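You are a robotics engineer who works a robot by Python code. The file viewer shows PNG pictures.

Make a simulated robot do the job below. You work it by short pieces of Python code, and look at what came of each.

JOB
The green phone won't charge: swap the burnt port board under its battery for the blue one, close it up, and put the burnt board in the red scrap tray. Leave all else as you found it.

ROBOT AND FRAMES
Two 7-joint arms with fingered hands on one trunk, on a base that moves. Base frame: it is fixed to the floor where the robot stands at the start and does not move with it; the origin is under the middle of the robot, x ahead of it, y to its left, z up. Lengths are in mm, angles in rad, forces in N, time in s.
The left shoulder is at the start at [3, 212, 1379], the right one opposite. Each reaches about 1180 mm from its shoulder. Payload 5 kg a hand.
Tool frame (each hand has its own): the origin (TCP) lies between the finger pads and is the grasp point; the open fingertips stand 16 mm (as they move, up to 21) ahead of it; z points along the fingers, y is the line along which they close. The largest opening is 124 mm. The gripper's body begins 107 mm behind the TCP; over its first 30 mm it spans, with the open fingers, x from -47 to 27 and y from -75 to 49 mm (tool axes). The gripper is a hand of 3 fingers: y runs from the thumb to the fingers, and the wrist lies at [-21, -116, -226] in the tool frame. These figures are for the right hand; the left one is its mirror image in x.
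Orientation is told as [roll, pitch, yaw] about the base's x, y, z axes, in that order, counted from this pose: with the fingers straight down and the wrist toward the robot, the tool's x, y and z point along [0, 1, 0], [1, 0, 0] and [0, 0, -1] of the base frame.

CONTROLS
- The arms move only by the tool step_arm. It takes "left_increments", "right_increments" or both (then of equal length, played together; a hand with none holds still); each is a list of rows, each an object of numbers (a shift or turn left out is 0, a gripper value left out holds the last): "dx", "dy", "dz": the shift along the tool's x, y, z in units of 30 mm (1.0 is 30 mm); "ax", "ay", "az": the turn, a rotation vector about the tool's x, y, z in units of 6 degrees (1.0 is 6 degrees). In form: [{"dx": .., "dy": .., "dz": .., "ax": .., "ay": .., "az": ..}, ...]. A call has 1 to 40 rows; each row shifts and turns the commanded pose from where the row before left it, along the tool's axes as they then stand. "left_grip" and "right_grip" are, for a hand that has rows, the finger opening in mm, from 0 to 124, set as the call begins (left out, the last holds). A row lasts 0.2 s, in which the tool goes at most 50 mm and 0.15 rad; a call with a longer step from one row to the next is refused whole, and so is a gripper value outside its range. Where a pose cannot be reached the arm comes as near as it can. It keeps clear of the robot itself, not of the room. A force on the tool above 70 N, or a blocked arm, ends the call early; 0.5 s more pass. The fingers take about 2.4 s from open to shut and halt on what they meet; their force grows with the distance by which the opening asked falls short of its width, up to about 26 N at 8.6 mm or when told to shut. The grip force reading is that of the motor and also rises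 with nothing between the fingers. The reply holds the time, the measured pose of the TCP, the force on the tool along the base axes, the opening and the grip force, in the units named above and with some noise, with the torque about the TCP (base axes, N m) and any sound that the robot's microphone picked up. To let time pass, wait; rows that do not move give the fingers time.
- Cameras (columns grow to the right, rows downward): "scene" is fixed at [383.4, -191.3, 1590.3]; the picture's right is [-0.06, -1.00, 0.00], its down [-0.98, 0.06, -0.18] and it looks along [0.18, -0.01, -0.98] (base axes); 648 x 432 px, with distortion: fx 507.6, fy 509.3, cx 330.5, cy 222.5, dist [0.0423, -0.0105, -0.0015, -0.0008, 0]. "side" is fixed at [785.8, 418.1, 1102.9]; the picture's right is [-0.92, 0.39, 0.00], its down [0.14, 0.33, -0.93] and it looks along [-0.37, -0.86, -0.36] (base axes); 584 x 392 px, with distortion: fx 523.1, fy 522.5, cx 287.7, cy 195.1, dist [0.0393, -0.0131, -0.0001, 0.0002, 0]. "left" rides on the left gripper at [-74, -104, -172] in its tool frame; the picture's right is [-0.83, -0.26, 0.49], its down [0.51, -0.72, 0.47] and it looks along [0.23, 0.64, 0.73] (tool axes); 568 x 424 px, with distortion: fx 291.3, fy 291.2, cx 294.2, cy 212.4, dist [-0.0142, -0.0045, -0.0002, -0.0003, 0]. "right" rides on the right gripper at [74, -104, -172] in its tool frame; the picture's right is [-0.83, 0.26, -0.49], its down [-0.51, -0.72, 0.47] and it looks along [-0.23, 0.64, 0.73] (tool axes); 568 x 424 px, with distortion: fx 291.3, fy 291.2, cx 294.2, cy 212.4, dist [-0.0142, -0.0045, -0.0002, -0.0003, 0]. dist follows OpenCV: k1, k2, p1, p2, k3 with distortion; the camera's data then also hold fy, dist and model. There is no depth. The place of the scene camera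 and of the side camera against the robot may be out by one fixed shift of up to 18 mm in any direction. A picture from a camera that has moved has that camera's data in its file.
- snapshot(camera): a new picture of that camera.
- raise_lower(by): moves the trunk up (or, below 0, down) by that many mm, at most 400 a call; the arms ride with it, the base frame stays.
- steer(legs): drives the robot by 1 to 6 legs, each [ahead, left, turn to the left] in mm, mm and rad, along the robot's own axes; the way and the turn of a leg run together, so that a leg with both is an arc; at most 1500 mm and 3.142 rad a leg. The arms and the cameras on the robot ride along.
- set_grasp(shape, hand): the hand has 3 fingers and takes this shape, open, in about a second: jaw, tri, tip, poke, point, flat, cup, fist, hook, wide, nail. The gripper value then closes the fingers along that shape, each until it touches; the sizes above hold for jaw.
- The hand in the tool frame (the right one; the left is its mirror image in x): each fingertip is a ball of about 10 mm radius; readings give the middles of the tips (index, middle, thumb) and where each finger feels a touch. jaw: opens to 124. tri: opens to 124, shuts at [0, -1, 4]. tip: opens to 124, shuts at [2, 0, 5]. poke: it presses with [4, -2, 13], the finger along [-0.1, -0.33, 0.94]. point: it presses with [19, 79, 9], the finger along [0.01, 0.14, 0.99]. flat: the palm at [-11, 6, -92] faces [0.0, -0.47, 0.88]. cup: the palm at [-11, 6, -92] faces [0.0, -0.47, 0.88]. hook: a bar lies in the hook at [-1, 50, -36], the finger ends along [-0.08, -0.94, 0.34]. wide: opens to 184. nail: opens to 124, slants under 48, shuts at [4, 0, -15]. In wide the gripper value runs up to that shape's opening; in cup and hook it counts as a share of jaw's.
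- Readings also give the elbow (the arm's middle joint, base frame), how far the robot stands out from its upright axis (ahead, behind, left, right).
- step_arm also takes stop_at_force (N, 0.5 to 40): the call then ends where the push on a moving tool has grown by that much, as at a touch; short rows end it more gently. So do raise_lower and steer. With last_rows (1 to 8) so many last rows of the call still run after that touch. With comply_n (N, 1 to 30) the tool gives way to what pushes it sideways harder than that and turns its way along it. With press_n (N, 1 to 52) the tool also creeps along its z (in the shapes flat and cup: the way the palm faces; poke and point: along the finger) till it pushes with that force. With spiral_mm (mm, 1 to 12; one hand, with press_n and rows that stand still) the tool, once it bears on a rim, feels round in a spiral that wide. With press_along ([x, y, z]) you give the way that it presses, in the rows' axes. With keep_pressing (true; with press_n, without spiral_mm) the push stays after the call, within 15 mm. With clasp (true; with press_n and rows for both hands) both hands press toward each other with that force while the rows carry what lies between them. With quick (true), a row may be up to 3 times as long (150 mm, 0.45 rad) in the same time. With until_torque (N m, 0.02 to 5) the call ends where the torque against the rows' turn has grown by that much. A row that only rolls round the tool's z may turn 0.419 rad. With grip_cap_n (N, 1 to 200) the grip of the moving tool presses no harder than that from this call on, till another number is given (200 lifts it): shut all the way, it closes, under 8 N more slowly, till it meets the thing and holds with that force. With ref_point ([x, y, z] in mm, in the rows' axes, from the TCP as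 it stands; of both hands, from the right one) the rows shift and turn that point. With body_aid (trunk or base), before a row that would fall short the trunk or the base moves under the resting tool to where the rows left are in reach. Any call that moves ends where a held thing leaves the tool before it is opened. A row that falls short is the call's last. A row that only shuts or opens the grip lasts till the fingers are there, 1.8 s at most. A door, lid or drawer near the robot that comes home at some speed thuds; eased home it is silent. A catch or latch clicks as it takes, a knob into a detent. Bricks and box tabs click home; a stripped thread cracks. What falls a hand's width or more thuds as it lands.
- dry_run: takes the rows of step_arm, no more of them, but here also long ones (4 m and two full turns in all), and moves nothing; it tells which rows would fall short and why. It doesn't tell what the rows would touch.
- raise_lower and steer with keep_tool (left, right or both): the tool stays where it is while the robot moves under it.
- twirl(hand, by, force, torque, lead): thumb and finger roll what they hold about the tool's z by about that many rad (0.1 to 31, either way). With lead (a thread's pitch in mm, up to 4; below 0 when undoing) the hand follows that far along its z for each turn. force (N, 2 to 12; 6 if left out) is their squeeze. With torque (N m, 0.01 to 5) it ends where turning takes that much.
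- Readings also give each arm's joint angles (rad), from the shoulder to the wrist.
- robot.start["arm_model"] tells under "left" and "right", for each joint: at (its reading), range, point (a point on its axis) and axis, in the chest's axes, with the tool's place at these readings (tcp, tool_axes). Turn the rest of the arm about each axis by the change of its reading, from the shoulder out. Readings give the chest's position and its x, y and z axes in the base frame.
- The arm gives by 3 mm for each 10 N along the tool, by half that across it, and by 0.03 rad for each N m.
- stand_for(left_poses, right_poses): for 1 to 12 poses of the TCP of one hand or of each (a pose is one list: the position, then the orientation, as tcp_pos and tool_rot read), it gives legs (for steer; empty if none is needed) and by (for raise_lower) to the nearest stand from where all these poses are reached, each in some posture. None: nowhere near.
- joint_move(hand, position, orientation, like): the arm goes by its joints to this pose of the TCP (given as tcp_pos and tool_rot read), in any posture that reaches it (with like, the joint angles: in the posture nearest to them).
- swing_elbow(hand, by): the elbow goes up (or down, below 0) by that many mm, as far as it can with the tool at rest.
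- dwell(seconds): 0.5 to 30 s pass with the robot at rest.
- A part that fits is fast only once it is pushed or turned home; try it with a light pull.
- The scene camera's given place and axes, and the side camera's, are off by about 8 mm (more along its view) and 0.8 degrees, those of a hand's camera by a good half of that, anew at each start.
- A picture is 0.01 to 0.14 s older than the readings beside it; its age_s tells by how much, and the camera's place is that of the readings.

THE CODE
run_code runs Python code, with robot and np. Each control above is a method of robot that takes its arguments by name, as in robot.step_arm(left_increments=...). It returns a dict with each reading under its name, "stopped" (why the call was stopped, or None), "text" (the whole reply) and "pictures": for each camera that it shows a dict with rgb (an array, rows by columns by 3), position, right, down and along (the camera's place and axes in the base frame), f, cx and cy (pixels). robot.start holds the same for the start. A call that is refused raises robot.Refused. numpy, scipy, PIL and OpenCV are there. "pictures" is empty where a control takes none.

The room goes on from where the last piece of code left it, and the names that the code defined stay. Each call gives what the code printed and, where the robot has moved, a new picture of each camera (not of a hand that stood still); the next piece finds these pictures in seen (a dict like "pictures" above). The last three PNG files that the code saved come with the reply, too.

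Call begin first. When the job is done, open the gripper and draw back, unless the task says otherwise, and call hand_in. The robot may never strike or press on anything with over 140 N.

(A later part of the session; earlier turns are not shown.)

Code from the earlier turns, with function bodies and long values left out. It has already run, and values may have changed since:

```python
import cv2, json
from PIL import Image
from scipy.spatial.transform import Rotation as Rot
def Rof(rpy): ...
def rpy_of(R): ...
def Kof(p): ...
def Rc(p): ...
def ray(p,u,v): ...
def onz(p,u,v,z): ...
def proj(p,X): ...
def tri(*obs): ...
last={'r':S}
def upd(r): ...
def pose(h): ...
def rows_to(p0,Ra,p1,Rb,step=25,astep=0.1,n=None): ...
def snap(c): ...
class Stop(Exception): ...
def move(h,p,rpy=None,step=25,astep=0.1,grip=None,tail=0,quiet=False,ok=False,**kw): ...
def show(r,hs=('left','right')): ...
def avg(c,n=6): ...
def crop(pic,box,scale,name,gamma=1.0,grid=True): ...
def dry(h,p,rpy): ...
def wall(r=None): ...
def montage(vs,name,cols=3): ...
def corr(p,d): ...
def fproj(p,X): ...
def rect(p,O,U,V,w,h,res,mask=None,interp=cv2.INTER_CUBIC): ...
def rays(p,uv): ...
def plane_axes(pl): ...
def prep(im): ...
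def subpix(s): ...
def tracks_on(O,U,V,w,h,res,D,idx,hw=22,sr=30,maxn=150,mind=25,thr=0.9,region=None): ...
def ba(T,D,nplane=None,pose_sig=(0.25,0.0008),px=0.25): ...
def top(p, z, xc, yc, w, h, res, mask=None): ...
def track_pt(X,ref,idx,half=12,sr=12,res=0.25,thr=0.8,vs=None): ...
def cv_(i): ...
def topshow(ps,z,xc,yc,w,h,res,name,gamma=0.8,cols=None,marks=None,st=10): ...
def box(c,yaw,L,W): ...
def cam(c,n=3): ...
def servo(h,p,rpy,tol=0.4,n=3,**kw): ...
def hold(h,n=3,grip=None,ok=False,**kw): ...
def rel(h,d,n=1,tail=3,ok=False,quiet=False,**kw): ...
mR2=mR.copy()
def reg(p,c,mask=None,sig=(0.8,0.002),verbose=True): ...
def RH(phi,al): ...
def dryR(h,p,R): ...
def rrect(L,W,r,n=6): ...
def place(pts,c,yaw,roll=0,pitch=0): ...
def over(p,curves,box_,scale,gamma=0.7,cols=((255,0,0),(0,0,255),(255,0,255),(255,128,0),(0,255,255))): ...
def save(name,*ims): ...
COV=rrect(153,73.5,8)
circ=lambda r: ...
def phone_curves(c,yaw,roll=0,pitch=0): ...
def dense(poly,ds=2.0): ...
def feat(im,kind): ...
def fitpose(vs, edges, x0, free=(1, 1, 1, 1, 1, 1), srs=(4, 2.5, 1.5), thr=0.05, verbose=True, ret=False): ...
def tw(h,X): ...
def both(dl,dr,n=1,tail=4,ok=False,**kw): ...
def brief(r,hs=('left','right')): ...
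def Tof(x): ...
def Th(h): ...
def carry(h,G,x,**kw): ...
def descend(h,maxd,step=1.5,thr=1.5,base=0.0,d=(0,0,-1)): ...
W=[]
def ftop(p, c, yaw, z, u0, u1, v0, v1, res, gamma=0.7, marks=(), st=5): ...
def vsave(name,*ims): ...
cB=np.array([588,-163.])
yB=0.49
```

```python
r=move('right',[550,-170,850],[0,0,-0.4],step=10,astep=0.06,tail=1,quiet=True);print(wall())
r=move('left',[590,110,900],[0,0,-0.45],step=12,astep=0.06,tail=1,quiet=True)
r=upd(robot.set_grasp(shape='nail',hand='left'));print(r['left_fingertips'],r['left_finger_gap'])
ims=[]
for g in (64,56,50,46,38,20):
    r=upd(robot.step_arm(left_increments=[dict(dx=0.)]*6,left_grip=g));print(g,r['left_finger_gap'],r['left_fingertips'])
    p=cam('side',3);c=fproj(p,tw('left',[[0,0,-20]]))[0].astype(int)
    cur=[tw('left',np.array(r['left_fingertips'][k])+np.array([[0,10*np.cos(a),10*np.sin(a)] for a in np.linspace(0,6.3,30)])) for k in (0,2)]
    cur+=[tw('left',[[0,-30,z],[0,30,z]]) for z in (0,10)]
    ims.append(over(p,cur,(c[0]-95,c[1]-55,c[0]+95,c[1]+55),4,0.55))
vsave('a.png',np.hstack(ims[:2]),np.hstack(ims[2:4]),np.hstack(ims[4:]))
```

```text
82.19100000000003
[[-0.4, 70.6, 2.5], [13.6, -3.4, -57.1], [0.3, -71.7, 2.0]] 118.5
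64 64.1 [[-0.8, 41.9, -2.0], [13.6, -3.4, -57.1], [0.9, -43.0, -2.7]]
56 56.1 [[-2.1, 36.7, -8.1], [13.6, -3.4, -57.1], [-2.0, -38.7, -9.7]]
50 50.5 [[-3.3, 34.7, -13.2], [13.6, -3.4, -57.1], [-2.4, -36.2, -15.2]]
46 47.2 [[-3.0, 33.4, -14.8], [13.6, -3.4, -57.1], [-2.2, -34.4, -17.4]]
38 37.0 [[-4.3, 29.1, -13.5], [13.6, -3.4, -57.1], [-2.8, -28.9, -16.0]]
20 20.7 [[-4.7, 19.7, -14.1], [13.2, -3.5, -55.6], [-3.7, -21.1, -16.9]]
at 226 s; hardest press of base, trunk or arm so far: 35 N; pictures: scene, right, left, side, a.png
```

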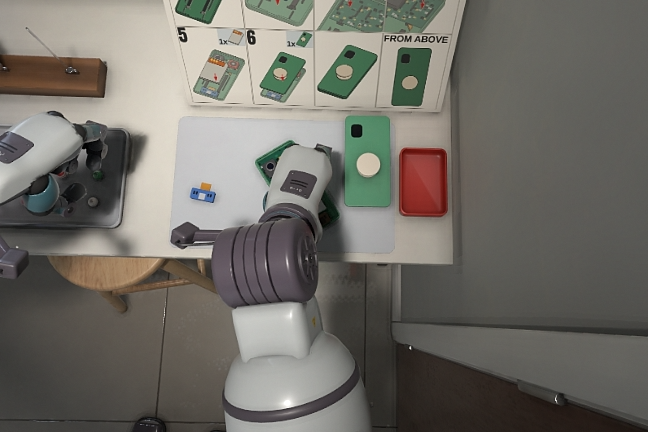

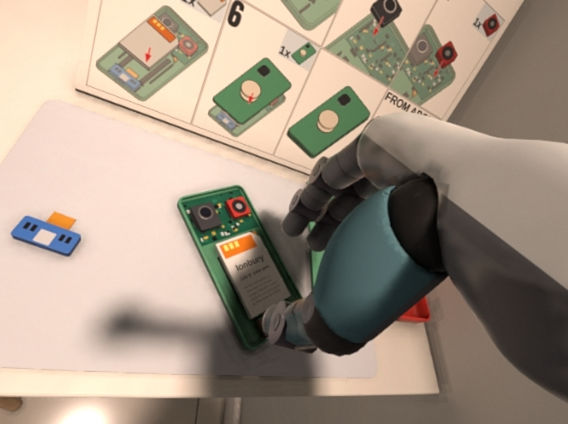

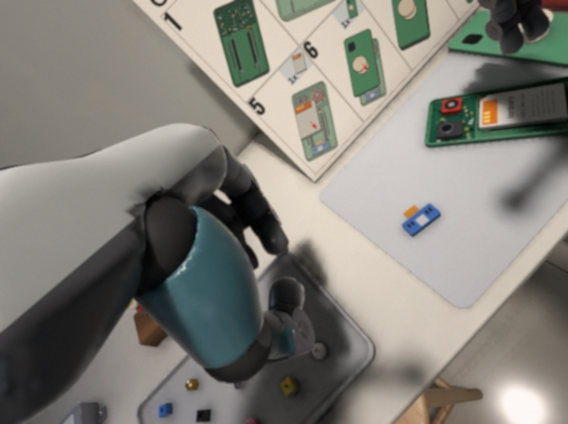

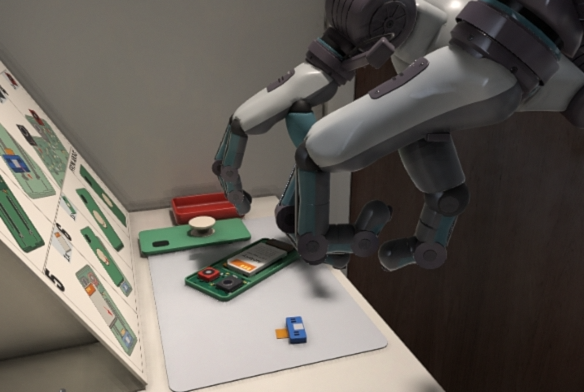

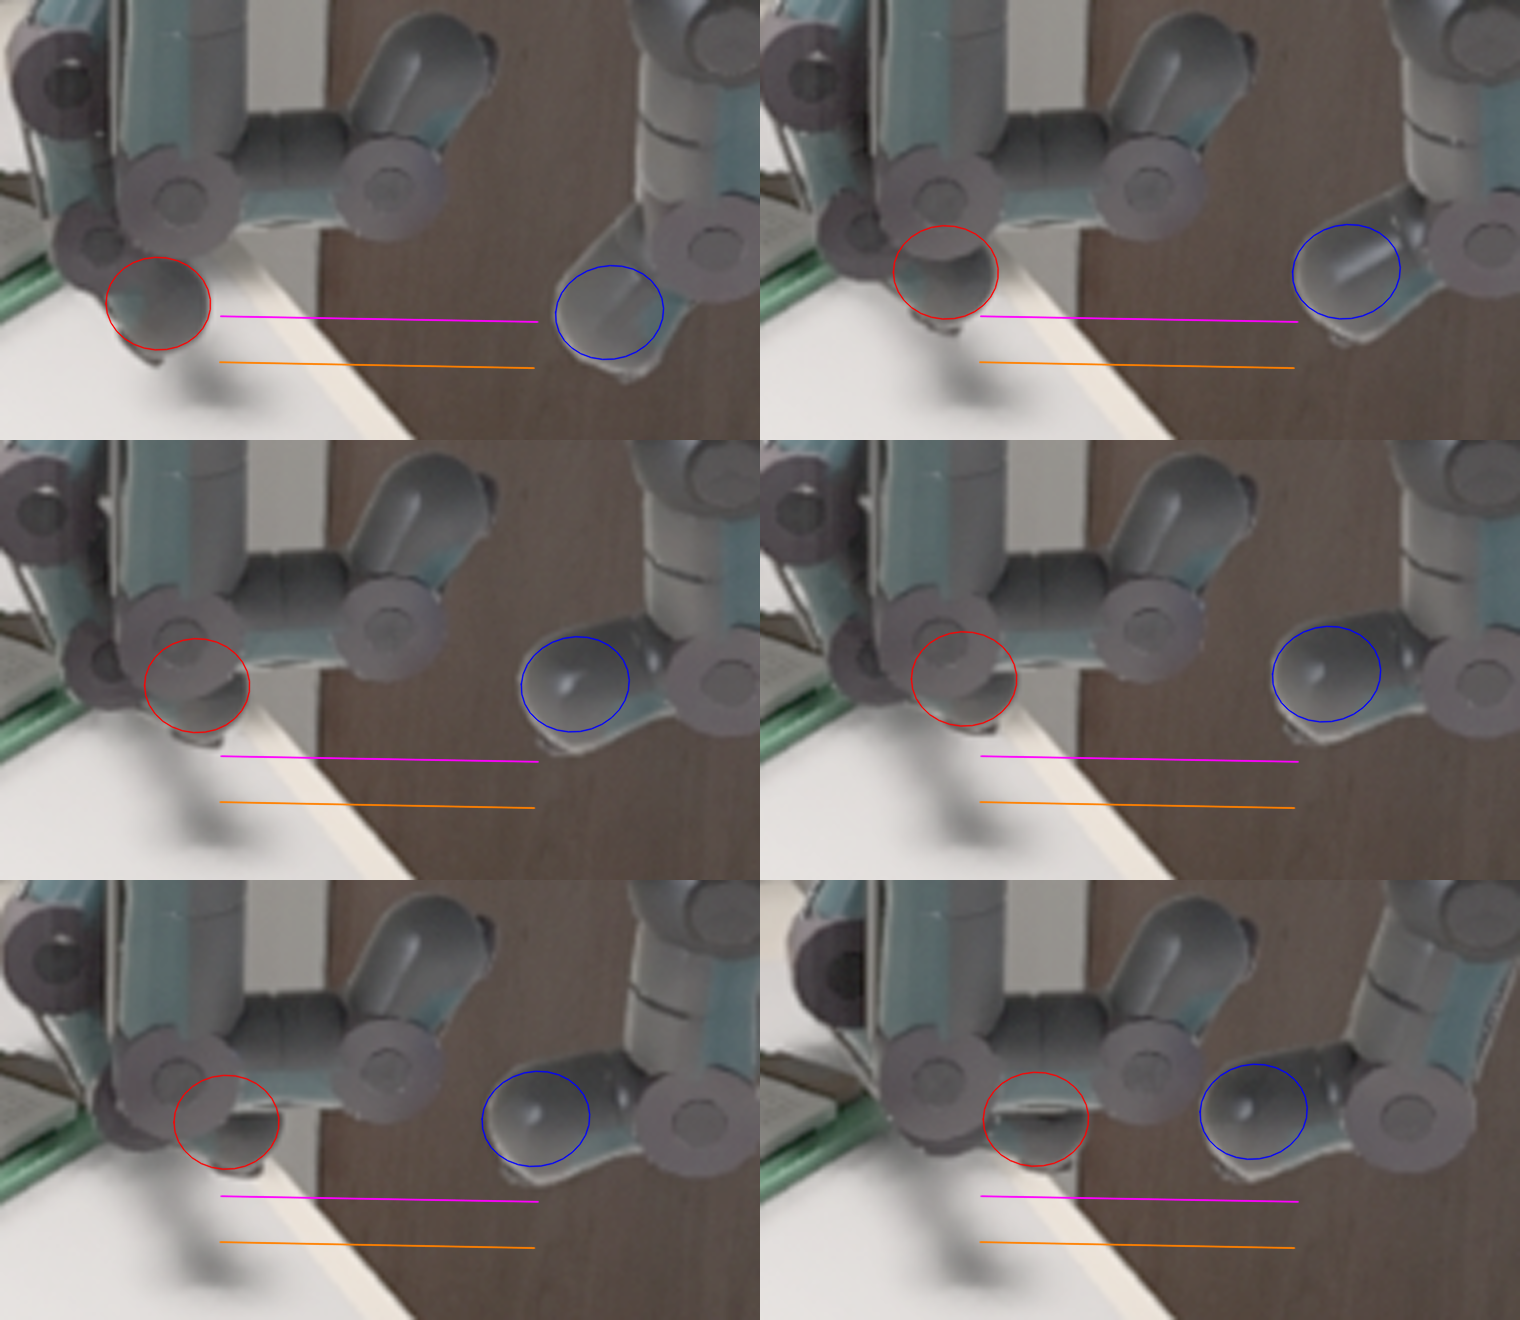

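```python
W.append(reg(cam('right',4),'right'))
def norm_img(im):
    f=np.log(im.astype(np.float32)+8)
    return f
def mktemp(p,x,u0,u1,v0,v1,res=0.35,excl=None):
    a,b=np.meshgrid(np.arange(u0,u1,res),np.arange(v0,v1,res));X=np.stack([a,b,0*a],-1)
    t=dict(X=X,res=res,m=np.ones(a.shape,np.float32))
    if excl is not None: t['m']=(~excl(a,b)).astype(np.float32)
    t['I']=samp(p,x,t)[0];return t
def samp(p,x,t,mask=None,blur=0.45):
    T=Tof(x);uv=fproj(p,t['X']@T[:3,:3].T+T[:3,3]).astype(np.float32)
    if '_log' not in p: p['_log']=norm_img(p['rgb'])
    I=cv2.remap(p['_log'],uv[...,0],uv[...,1],cv2.INTER_CUBIC,borderMode=cv2.BORDER_REPLICATE)
    H,Wd=p['rgb'].shape[:2];m=((uv[...,0]>2)&(uv[...,0]<Wd-3)&(uv[...,1]>2)&(uv[...,1]<H-3)).astype(np.float32)
    if mask is not None: m*=cv2.remap(mask,uv[...,0],uv[...,1],cv2.INTER_NEAREST)
    return I,m
def hp(I,m,res,lo,hi=3.0):
    g=lambda A,s:cv2.GaussianBlur(A*m[...,None],(0,0),s/res)/(cv2.GaussianBlur(m,(0,0),s/res)[...,None]+1e-4)
    return (g(I,lo)-g(I,max(hi,2.5*lo)))*m[...,None]
def tfit(vs,t,x0,free=(1,1,0,1,0,0),los=(1.5,0.6),verbose=True,prior=None):
    x=np.array(x0,float);fr=np.array(free,bool);sc=np.array([1,1,1,.02,.02,.02])
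    for lo in los:
        ms=[samp(p,x,t,mk)[1]*t['m'] for p,mk in vs];refs=[hp(t['I'],m,t['res'],lo) for m in ms]
        def parts(d):
            y=x.copy();y[fr]+=d*sc[fr];out=[]
            for (p,mk),m,R_ in zip(vs,ms,refs):
                A=hp(samp(p,y,t)[0],m,t['res'],lo);out.append(A/(np.linalg.norm(A)+1e-9)-R_/(np.linalg.norm(R_)+1e-9))
            return out
        fun=lambda d:np.concatenate([a[::2,::2].ravel() for a in parts(d)])
        d=np.zeros(fr.sum())
        for it in range(15):
            r0=fun(d);J=np.array([(fun(d+e*.15)-fun(d-e*.15))/.3 for e in np.eye(len(d))]).T
            s=2.5*np.sqrt(np.mean(r0**2))+1e-12;w=1/(1+(r0/s)**2)
            st=-np.linalg.solve(J.T@(J*w[:,None])+1e-5*np.eye(len(d)),J.T@(w*r0));d+=np.clip(st,-1.5,1.5)
            if abs(st).max()<0.01: break
        ncc=[1-0.5*float((a**2).sum()) for a in parts(d)];x[fr]+=d*sc[fr]
    if verbose: print('tfit',x[:3],'yaw %.4f roll %.4f pitch %.4f'%tuple(x[3:]),'ncc',np.round(ncc,2))
    return x
def height(ref,others,box_,z0,excl=None):
    best=[]
    for z in np.arange(z0-3,z0+3.01,0.25):
        x=[*cB,z,yB,0,0];t=mktemp(ref,x,*box_,excl=excl);row=[]
        for p in others:
            I,m=samp(p,x,t);m=m*t['m'];A=hp(I,m,.35,.6);B=hp(t['I'],m,.35,.6);row.append((A*B).sum()/np.linalg.norm(A)/np.linalg.norm(B))
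        best.append((z,row))
    M=np.array([b[1] for b in best]);return [(best[k][0],round(float(M[k,j]),2)) for j,k in enumerate(M.argmax(0))]
SD=cam('side',6);LW=reg(cam('left',4),'left')
exm=lambda a,b:((a>34)&(a<67)&(b>3)&(b<33))|((a>37)&(a<65)&(b<-4))
print('battery',height(W[1],[W[0],W[3],W[4],SD,LW],(-25,20,-19,22),772.5))
print('camera',height(W[1],[W[0],W[3],W[4],SD,LW],(44,63,8,27),772.5))
print('speaker',height(W[1],[W[0],W[3],W[4],SD,LW],(41,61,-28,-9),772.5))
print('main',height(W[1],[W[0],W[3],W[4],SD,LW],(24,71,-31,32),765.5,exm))
print('board',height(W[0],[W[1],W[4],SD],(-71,-58,-10,17),772))
```

```text
reg n 33 med px 0.01 shift near TCP [-0.78 -0.65  0.22] rot mrad [-0.68  0.9  -0.45]
reg n 27 med px 0.10 shift near TCP [ 0.15  0.41 -1.36] rot mrad [ 0.03 -0.45  0.78]
battery [(np.float64(773.5), 0.96), (np.float64(773.0), 0.95), (np.float64(773.0), 0.96), (np.float64(773.5), 0.81), (np.float64(773.0), 0.87)]
camera [(np.float64(773.25), 0.99), (np.float64(772.5), 0.98), (np.float64(772.5), 0.98), (np.float64(773.0), 0.86), (np.float64(772.75), 0.87)]
speaker [(np.float64(774.5), 0.99), (np.float64(772.75), 0.99), (np.float64(772.75), 0.98), (np.float64(773.0), 0.91), (np.float64(772.75), 0.91)]
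main [(np.float64(766.0), 0.97), (np.float64(765.5), 0.96), (np.float64(765.5), 0.95), (np.float64(765.75), 0.64), (np.float64(765.5), 0.8)]
board [(np.float64(771.0), 0.96), (np.float64(775.0), 0.08), (np.float64(769.0), 0.49)]
at 226 s; hardest press of base, trunk or arm so far: 35 N; pictures: none, as the robot has not moved
```

```python
ZM=765.55;ZB=773.0
TM=mktemp(W[1],[*cB,ZM,yB,0,0],23,72,-32,33,excl=exm)
TB=mktemp(W[1],[*cB,ZB,yB,0,0],-50,20,-21,21)
TS=mktemp(W[1],[*cB,772.7,yB,0,0],41,63,-28,28,excl=lambda a,b:(b>-9.5)&(b<7.5))
for p in (W[0],W[2],W[3],W[4],LW):
    a=tfit([(p,None)],TM,[*cB,ZM,yB,0,0]);b=tfit([(p,mR2 if p is not LW else None)],TB,[*cB,ZB,yB,0,0]);print('   diff',(b-a)[[0,1,3]]*[1,1,100])
BAT=np.array([[21.6,22.6,0],[-52.8,22.6,0],[-52.8,-23.5,0],[14,-23.5,0],[21.6,-16,0]])
vsave('a.png',ftop(W[1],cB,yB,768.6,-85,85,-42,42,0.11,marks=[COV]),ftop(W[4],cB,yB,ZB,-85,85,-42,42,0.11,marks=[BAT]))
save('b.png',over(SD,[place(COV,[*cB,768.6],yB),place(COV,[*cB,762.4],yB),place(BAT,[*cB,ZB],yB)],(175,230,310,308),11))
```

```text
tfit [ 588.04 -162.88  765.55] yaw 0.4901 roll 0.0000 pitch 0.0000 ncc [0.97]
tfit [ 588.03 -162.85  773.  ] yaw 0.4895 roll 0.0000 pitch 0.0000 ncc [0.96]
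   diff [-0.02  0.03 -0.06]
tfit [ 587.34 -162.5   765.55] yaw 0.4914 roll 0.0000 pitch 0.0000 ncc [0.98]
tfit [ 587.23 -162.56  773.  ] yaw 0.4923 roll 0.0000 pitch 0.0000 ncc [0.96]
   diff [-0.1  -0.06  0.08]
tfit [ 588.11 -162.99  765.55] yaw 0.4895 roll 0.0000 pitch 0.0000 ncc [0.96]
tfit [ 588.08 -163.05  773.  ] yaw 0.4900 roll 0.0000 pitch 0.0000 ncc [0.95]
   diff [-0.03 -0.06  0.05]
tfit [ 588.07 -163.02  765.55] yaw 0.4908 roll 0.0000 pitch 0.0000 ncc [0.92]
tfit [ 588.06 -163.04  773.  ] yaw 0.4920 roll 0.0000 pitch 0.0000 ncc [0.95]
   diff [-0.01 -0.02  0.12]
tfit [ 587.98 -163.04  765.55] yaw 0.4912 roll 0.0000 pitch 0.0000 ncc [0.81]
tfit [ 588.06 -162.96  773.  ] yaw 0.4900 roll 0.0000 pitch 0.0000 ncc [0.86]
   diff [ 0.09  0.07 -0.12]
at 226 s; hardest press of base, trunk or arm so far: 35 N; pictures: a.png, b.png
```

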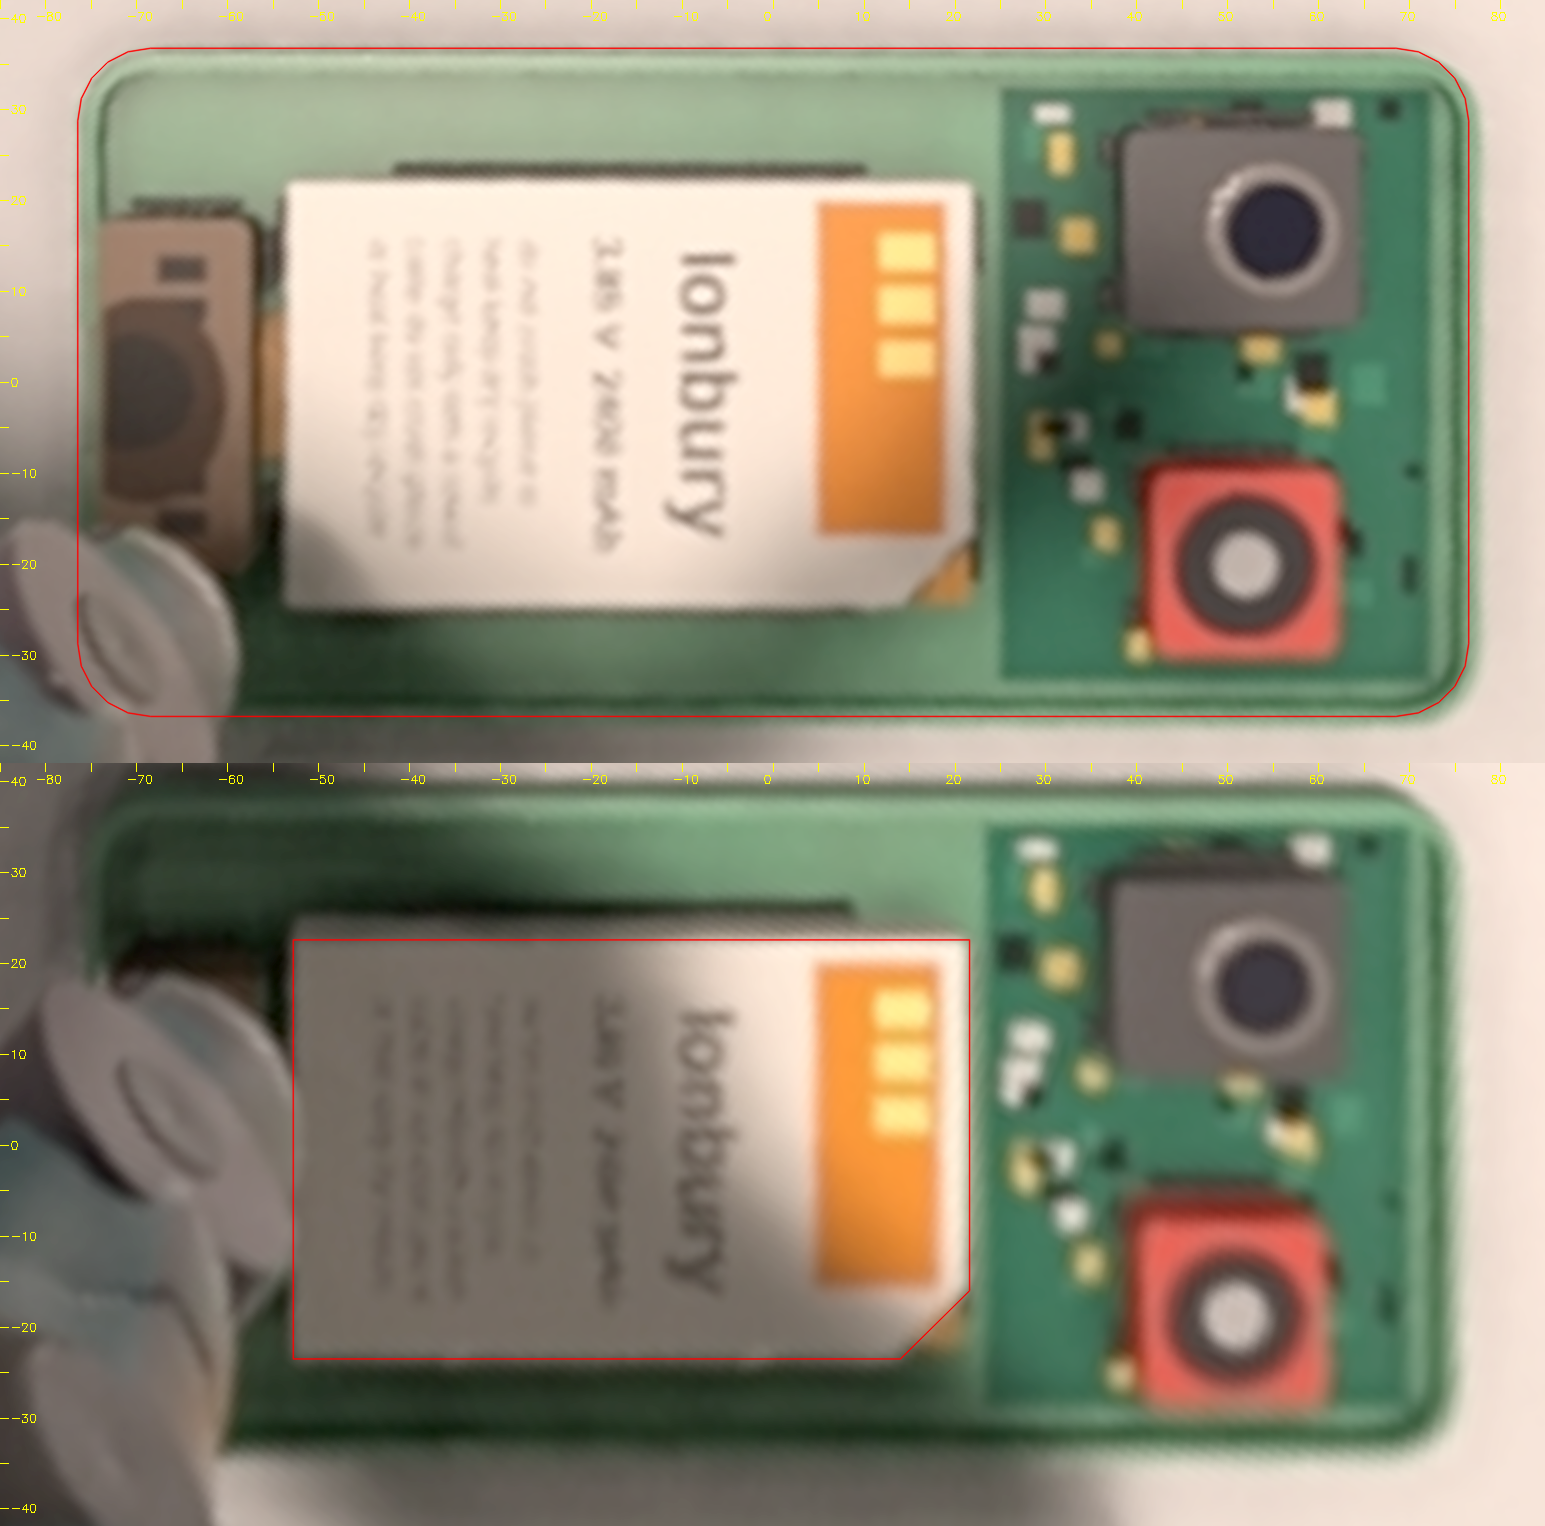

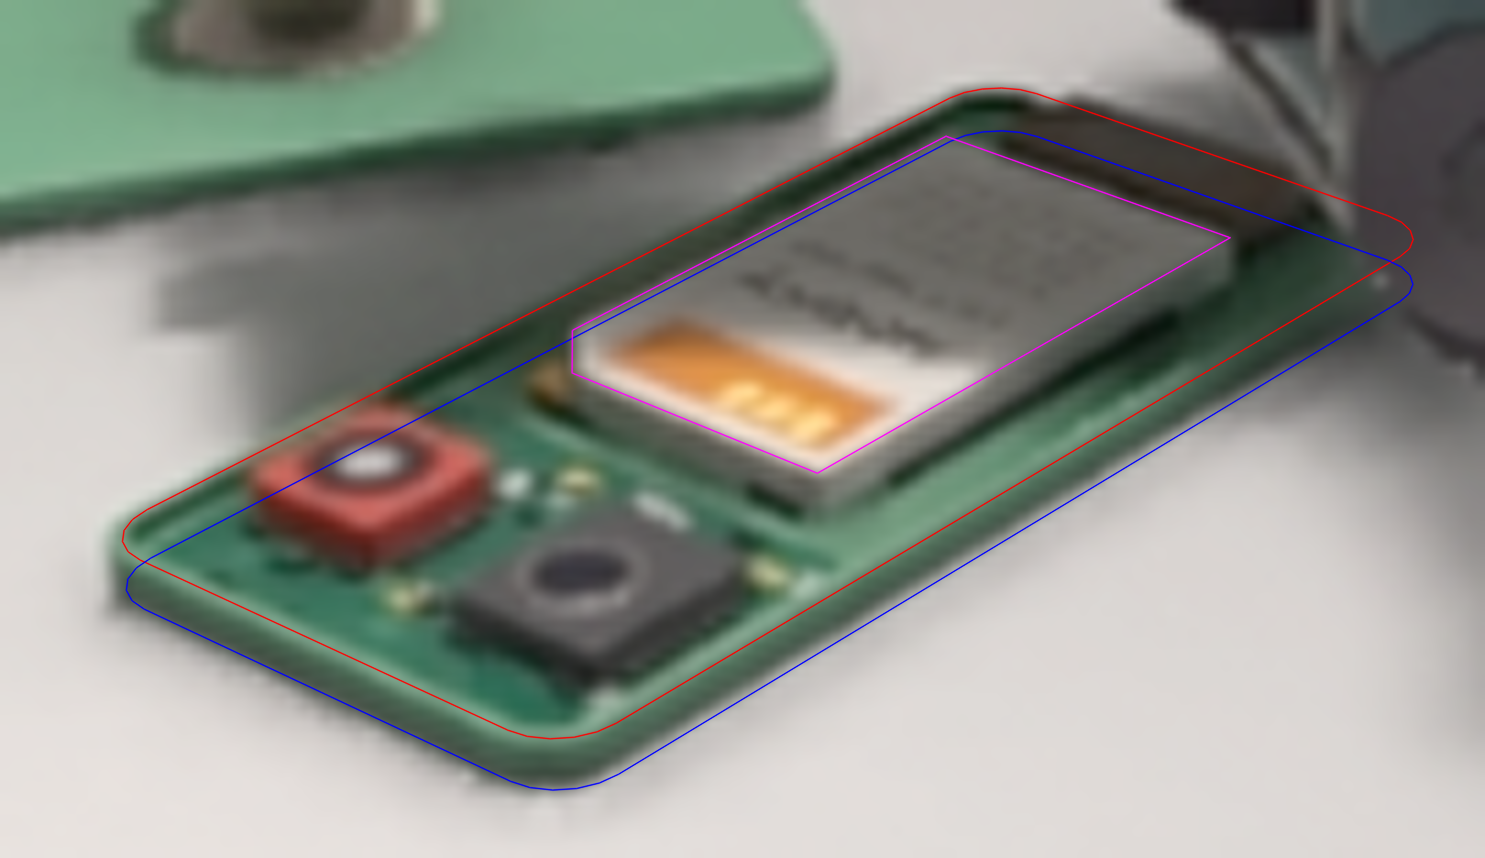

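```python
def PF(uu,vv,z,c=None,yaw=None):
    c=cB if c is None else c;yaw=yB if yaw is None else yaw
    return np.array([c[0]+uu*np.cos(yaw)-vv*np.sin(yaw),c[1]+uu*np.sin(yaw)+vv*np.cos(yaw),z])
def toP(X,c=None,yaw=None):
    c=cB if c is None else c;yaw=yB if yaw is None else yaw
    X=np.atleast_2d(X);d=X[:,:2]-np.array(c[:2]);return np.c_[d@[np.cos(yaw),np.sin(yaw)],d@[-np.sin(yaw),np.cos(yaw)],X[:,2]]
def touches(h,r=None):
    r=r or last['r'];t=r.get(h+'_touch') or []
    return [None if a is None else np.round(toP(tw(h,a))[0],1).tolist() for a in t]
r=upd(robot.set_grasp(shape='nail',hand='right'))
r=hold('right',10,grip=48)
YR=yB-np.pi/2
r=move('right',PF(-19.1,-0.45,800),[0,0,YR],step=8,astep=0.05,tail=2)
r=move('right',PF(-19.1,-0.45,776),[0,0,YR],step=4,tail=3)
print(r['right_fingertips'],toP(tw('right',r['right_fingertips'])))
p=cam('right',4);a=tfit([(p,None)],TM,[*cB,ZM,yB,0,0])
crop(p,(130,170,370,370),5,'a.png',0.6)
crop(avg('side',3),(200,215,320,300),9,'b.png',0.6)
```

```text
t 229.8 stopped: None
  right pos [550.8, -171.5, 849.2] rot [-0.004, 0.002, -0.405] F [-0.5, 0.9, -0.1] T [-0.02, 0.0, 0.01] gap 48.0 gf 0.0 elb [9.9, -183.7, 961.9]
  * left_mean force [0.01, 0.12, -0.07]
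  * right_mean force [-0.16, 0.21, -0.1]
  tips [[3.1, 33.4, -15.2], [-12.5, -3.3, -56.0], [3.7, -34.7, -17.2]]
t 233.1 stopped: None
  right pos [570.4, -173.5, 801.2] rot [0.006, 0.0, -1.076] F [0.2, -0.4, 0.1] T [-0.02, 0.0, -0.02] gap 48.0 gf 0.1 elb [61.9, -82.9, 932.0]
  * left_mean force [-0.48, 0.44, 0.37]
  * right_mean force [-0.33, -0.57, -0.09]
t 235.2 stopped: None
  right pos [571.5, -171.1, 776.9] rot [-0.009, -0.002, -1.083] F [0.3, -0.5, 0.4] T [0.0, 0.01, 0.02] gap 48.0 gf 0.1 elb [62.4, -76.2, 929.6]
  * left_mean force [0.03, 0.22, 0.14]
  * right_mean force [0.1, 0.25, 0.23]
[[3.1, 33.4, -15.2], [-12.5, -3.3, -56.0], [3.7, -34.7, -17.2]] [[-15.21 -32.76 792.14]
 [-30.36   4.06 833.  ]
 [-14.44  35.34 794.  ]]
tfit [ 587.68 -162.08  765.55] yaw 0.4904 roll 0.0000 pitch 0.0000 ncc [0.87]
at 235 s; hardest press of base, trunk or arm so far: 35 N; pictures: scene, right, side, a.png, b.png
```

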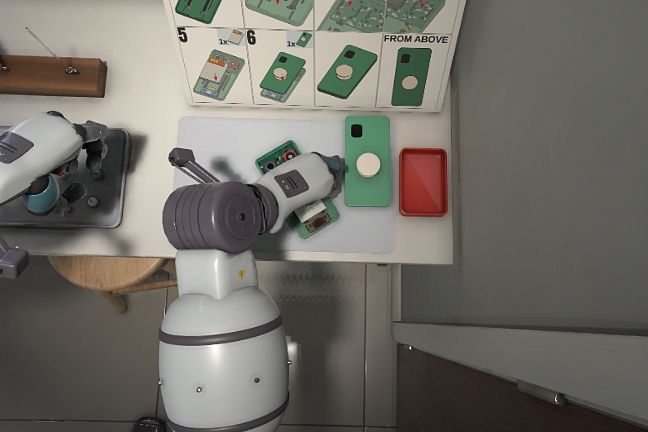

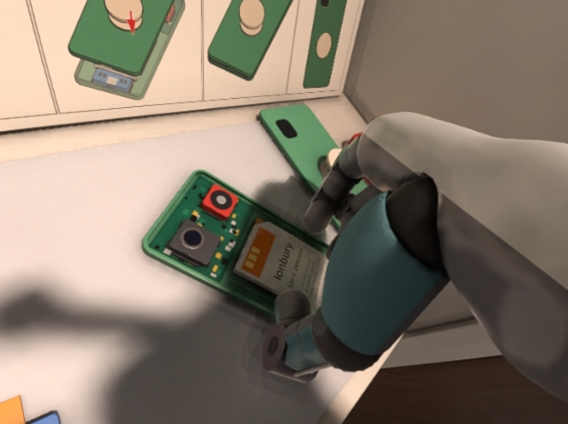

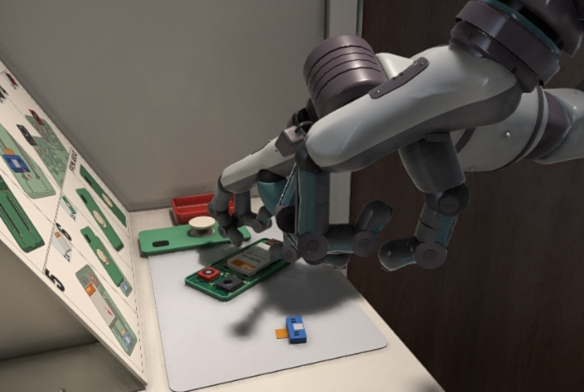

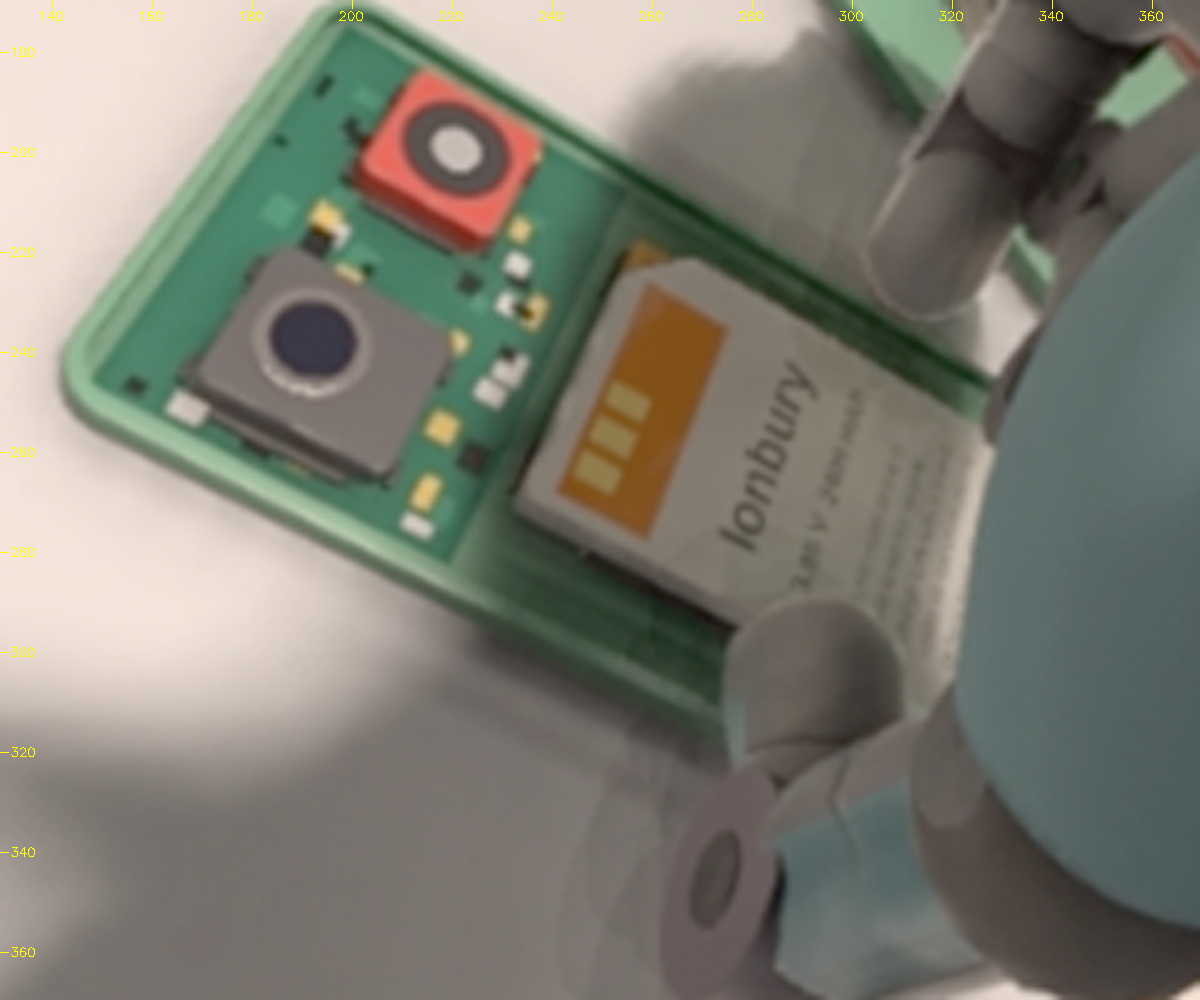

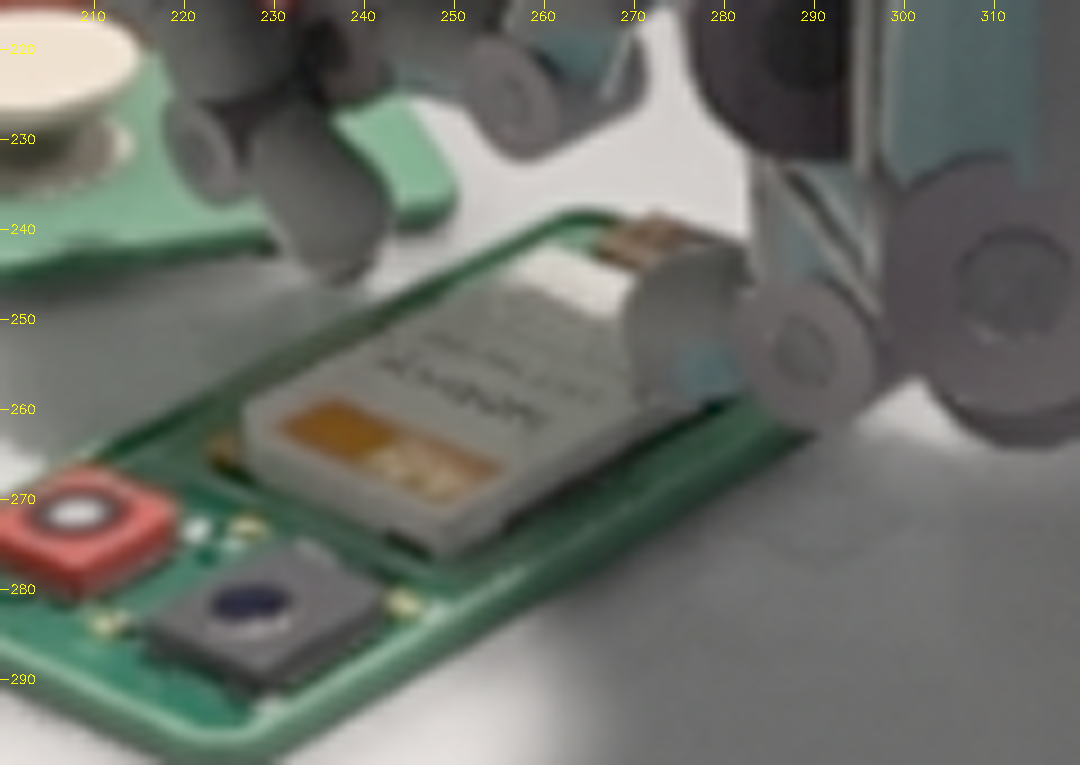

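```python
def merge_t(p,x,u0,u1,v0,v1,zf,mf,res=0.35):
    a,b=np.meshgrid(np.arange(u0,u1,res),np.arange(v0,v1,res));X=np.stack([a,b,zf(a,b)],-1)
    t=dict(X=X,res=res,m=mf(a,b).astype(np.float32));t['I']=samp(p,x,t)[0];return t
incam=lambda a,b:(a>41)&(a<62)&(b>8)&(b<27);inspk=lambda a,b:(a>42)&(a<60)&(b>-28)&(b<-10)
TP=merge_t(W[1],[*cB,ZM,yB,0,0],23,72,-32,33,lambda a,b:np.where(incam(a,b)|inspk(a,b),772.7-ZM,0),lambda a,b:~exm(a,b)|incam(a,b)|inspk(a,b))
XP=np.array([*cB,ZM,yB,0,0])
def where(h='right',p=None,mask=None,t=None,verbose=True):
    p=p or cam(h,3);x=tfit([(p,mask)],t or TP,XP,free=(1,1,1,1,0,0),verbose=verbose)
    p0,Ra=pose(h);q=toP(p0,x,x[3])[0];q[2]-=x[2]-ZM;yaw=rpy_of(Ra)[2]-x[3]
    if verbose: print('  TCP in phone frame',q,'rel yaw+90deg %.4f'%(yaw+np.pi/2),'rp',rpy_of(Ra)[:2]*1000)
    return q,yaw,x,p
def nudge(h,duvz,dyaw=0,drp=(0,0),n=1,tail=4,**kw):
    # shift along the phone's axes, turn about the vertical / the phone's u and v axes
    p0,Ra=pose(h);yw=XP[3];uu=np.array([np.cos(yw),np.sin(yw),0]);vv=np.array([-uu[1],uu[0],0])
    Rb=Rot.from_rotvec(np.array([0,0,dyaw])+drp[0]*uu+drp[1]*vv).as_matrix()@Ra
    rows=rows_to(p0,Ra,p0+duvz[0]*uu+duvz[1]*vv+[0,0,duvz[2]],Rb,n=n)+[dict(dx=0.)]*tail
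    ok=kw.pop('ok',False)
    r=upd(robot.step_arm(**{h+'_increments':rows},**kw));brief(r,(h,))
    if r['stopped'] and not ok: raise Stop(r['stopped'])
    return r
q,yw,x,p=where()
r=nudge('right',[-19.1-q[0],-0.9-q[1],771.5-q[2]],drp=(0,0),n=2)
q,yw,x,p=where()
for k in range(7):
    r=nudge('right',[0,0,-1.3]);print('   ',touches('right'))
    if r['right_mean force'][2]>0.8: break
q,yw,x,p=where()
crop(p,(130,170,370,370),5,'a.png',0.6)
crop(avg('side',3),(200,215,320,300),9,'b.png',0.6)
```

```text
tfit [ 587.71 -162.15  765.45] yaw 0.4910 roll 0.0000 pitch 0.0000 ncc [0.93]
  TCP in phone frame [-18.52  -0.25 777.  ] rel yaw+90deg -0.0032 rp [-9. -2.]
  r [571.7, -173.4, 772.0] [-0.009, -0.002, -1.083] Fm [-0.07, 0.05, -0.03] T [0.0, 0.01, 0.0] gap 48.0 gf 0.1 None
tfit [ 587.66 -162.19  766.24] yaw 0.4904 roll 0.0000 pitch 0.0000 ncc [0.94]
  TCP in phone frame [-19.36  -2.37 771.31] rel yaw+90deg -0.0026 rp [-9. -2.]
  r [572.2, -172.2, 768.5] [-0.009, -0.002, -1.083] Fm [0.17, -0.26, -0.13] T [0.0, -0.02, 0.01] gap 48.0 gf 0.2 None
    []
  r [570.9, -172.5, 767.6] [-0.009, -0.002, -1.083] Fm [0.21, 0.09, 0.16] T [-0.03, -0.03, 0.03] gap 48.0 gf 0.0 None
    []
  r [571.3, -173.8, 766.5] [-0.009, -0.002, -1.083] Fm [0.05, -0.1, -0.37] T [-0.02, -0.01, -0.01] gap 48.0 gf 0.1 None
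    []
  r [571.5, -172.7, 765.4] [-0.009, -0.002, -1.083] Fm [-0.11, -0.32, -0.05] T [0.0, -0.01, -0.04] gap 48.0 gf 0.2 None
    []
  r [571.2, -172.0, 764.0] [-0.009, -0.002, -1.083] Fm [-0.14, -0.07, 0.05] T [0.0, 0.01, -0.03] gap 48.0 gf 0.0 None
    []
  r [571.5, -172.2, 762.9] [-0.009, -0.004, -1.083] Fm [0.16, -0.53, 1.21] T [-0.03, 0.0, 0.01] gap 48.0 gf 0.0 [[7.0, 35.8, -5.1], None, None]
    [[-11.9, -36.1, 768.1], None, None]
tfit [ 587.91 -162.97  767.37] yaw 0.4884 roll 0.0000 pitch 0.0000 ncc [0.94]
  TCP in phone frame [-18.82  -0.45 761.08] rel yaw+90deg -0.0006 rp [-9. -4.]
at 243 s; hardest press of base, trunk or arm so far: 35 N; pictures: scene, right, side, a.png, b.png
```

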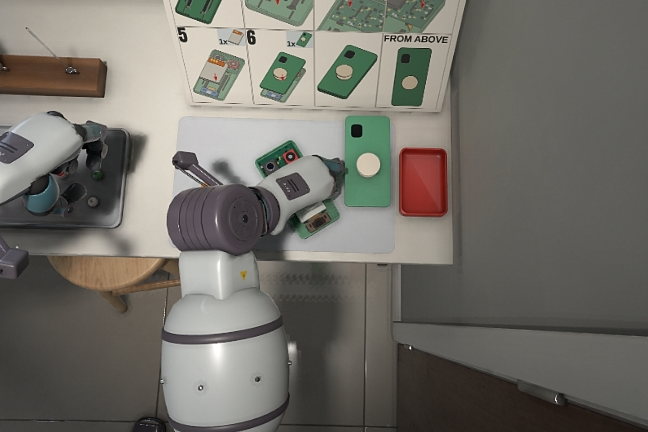

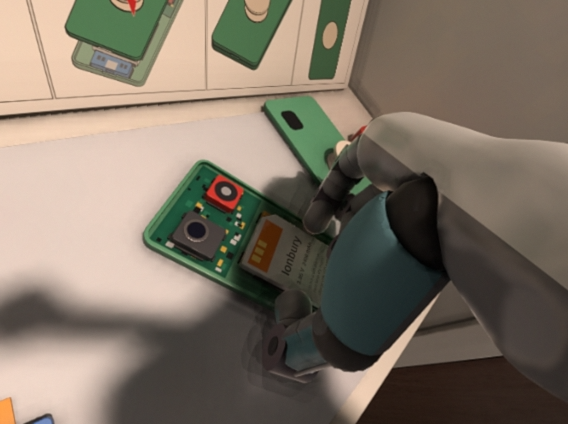

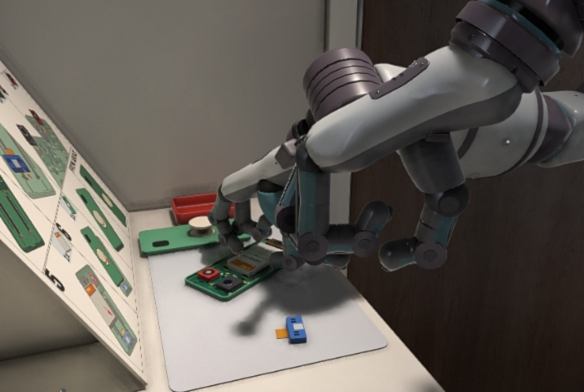

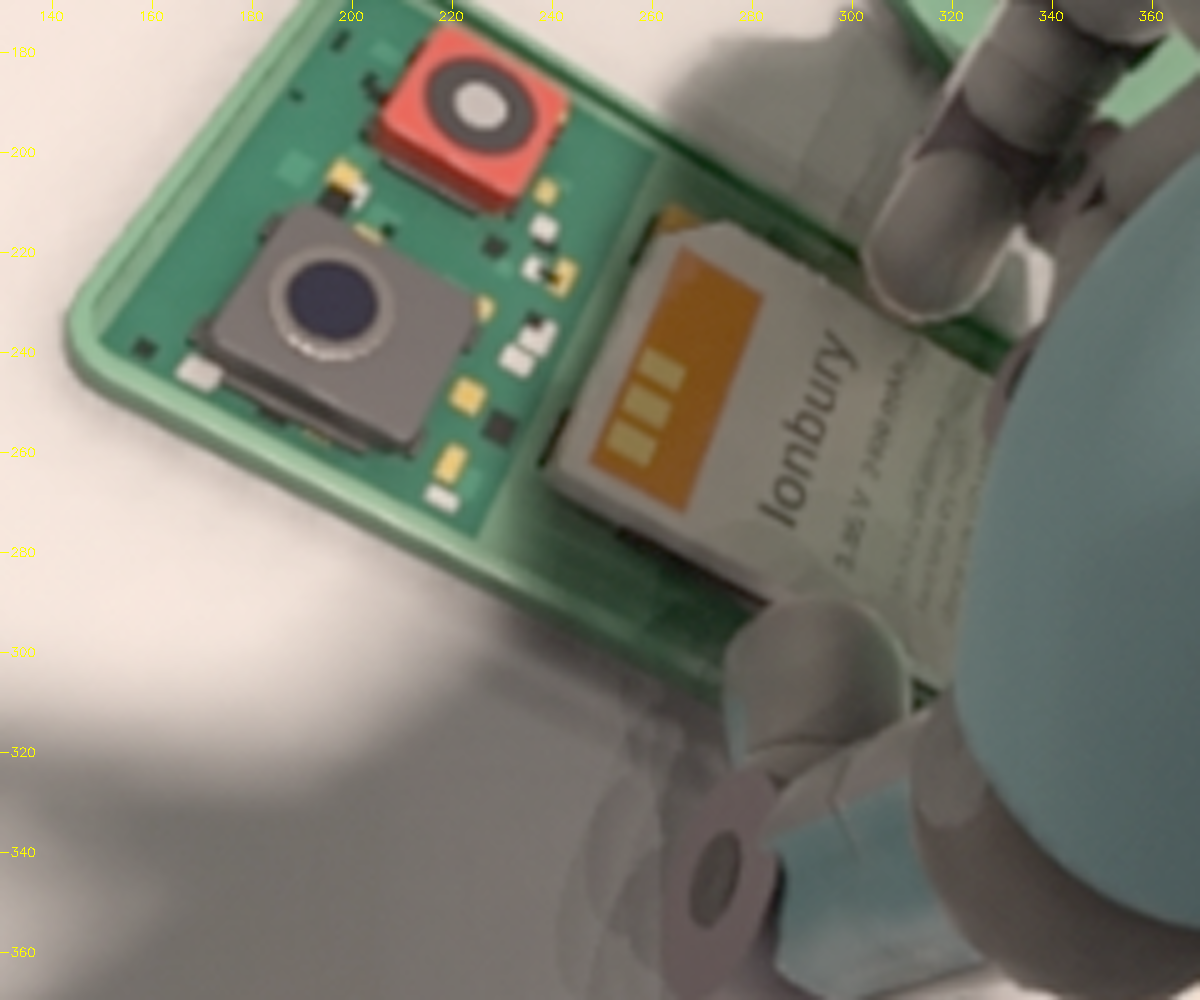

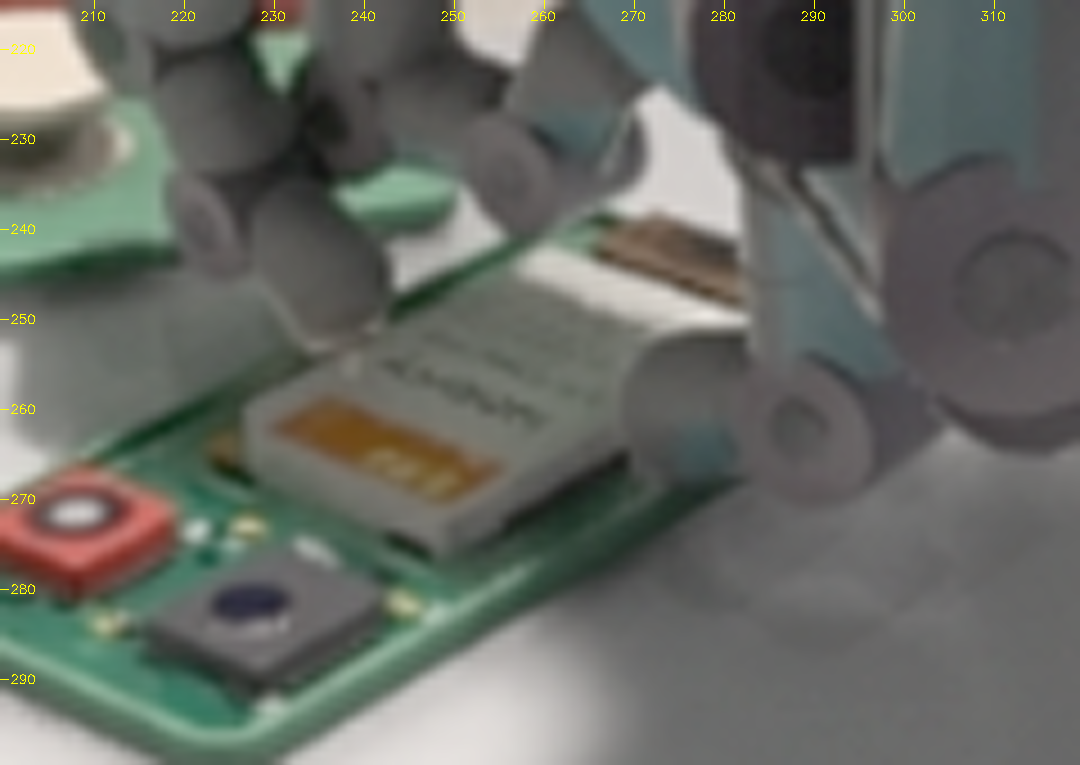

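```python
r=nudge('right',[0,0,1.3]);print(touches('right'))
r=hold('right',10,grip=0,grip_cap_n=8,ok=True);print(touches('right'))
q,yw,x,p=where()
crop(p,(130,170,370,370),5,'a.png',0.6)
crop(avg('side',3),(200,215,320,300),9,'b.png',0.6)
```

```text
r [571.3, -171.2, 763.7] [-0.009, -0.004, -1.083] Fm [0.16, 0.06, 1.3] T [-0.03, 0.01, -0.03] gap 48.4 gf 0.0 None
[]
t 247.3 stopped: None
  right pos [571.0, -172.8, 765.3] rot [-0.008, -0.004, -1.083] F [-0.7, -1.5, 3.2] T [0.0, -0.05, 0.01] gap 39.3 gf 8.0 elb [63.0, -75.6, 929.2]
  * left_mean force [-0.17, 0.15, 0.08]
  * right_mean force [-0.18, -0.69, 1.76]
  * right_touch [[-0.3, 23.1, -7.3], None, [-2.7, -22.7, -6.0]]
  tips [[3.7, 28.1, -14.4], [-11.2, -3.1, -69.8], [2.6, -31.2, -15.4]]
[[-19.9, -23.7, 772.7], None, [-22.2, 22.1, 771.2]]
tfit [ 585.91 -161.31  764.94] yaw 0.4869 roll 0.0000 pitch 0.0000 ncc [0.94]
  TCP in phone frame [-18.55  -3.18 765.91] rel yaw+90deg 0.0009 rp [-8. -4.]
at 247 s; hardest press of base, trunk or arm so far: 35 N; pictures: scene, right, side, a.png, b.png
```

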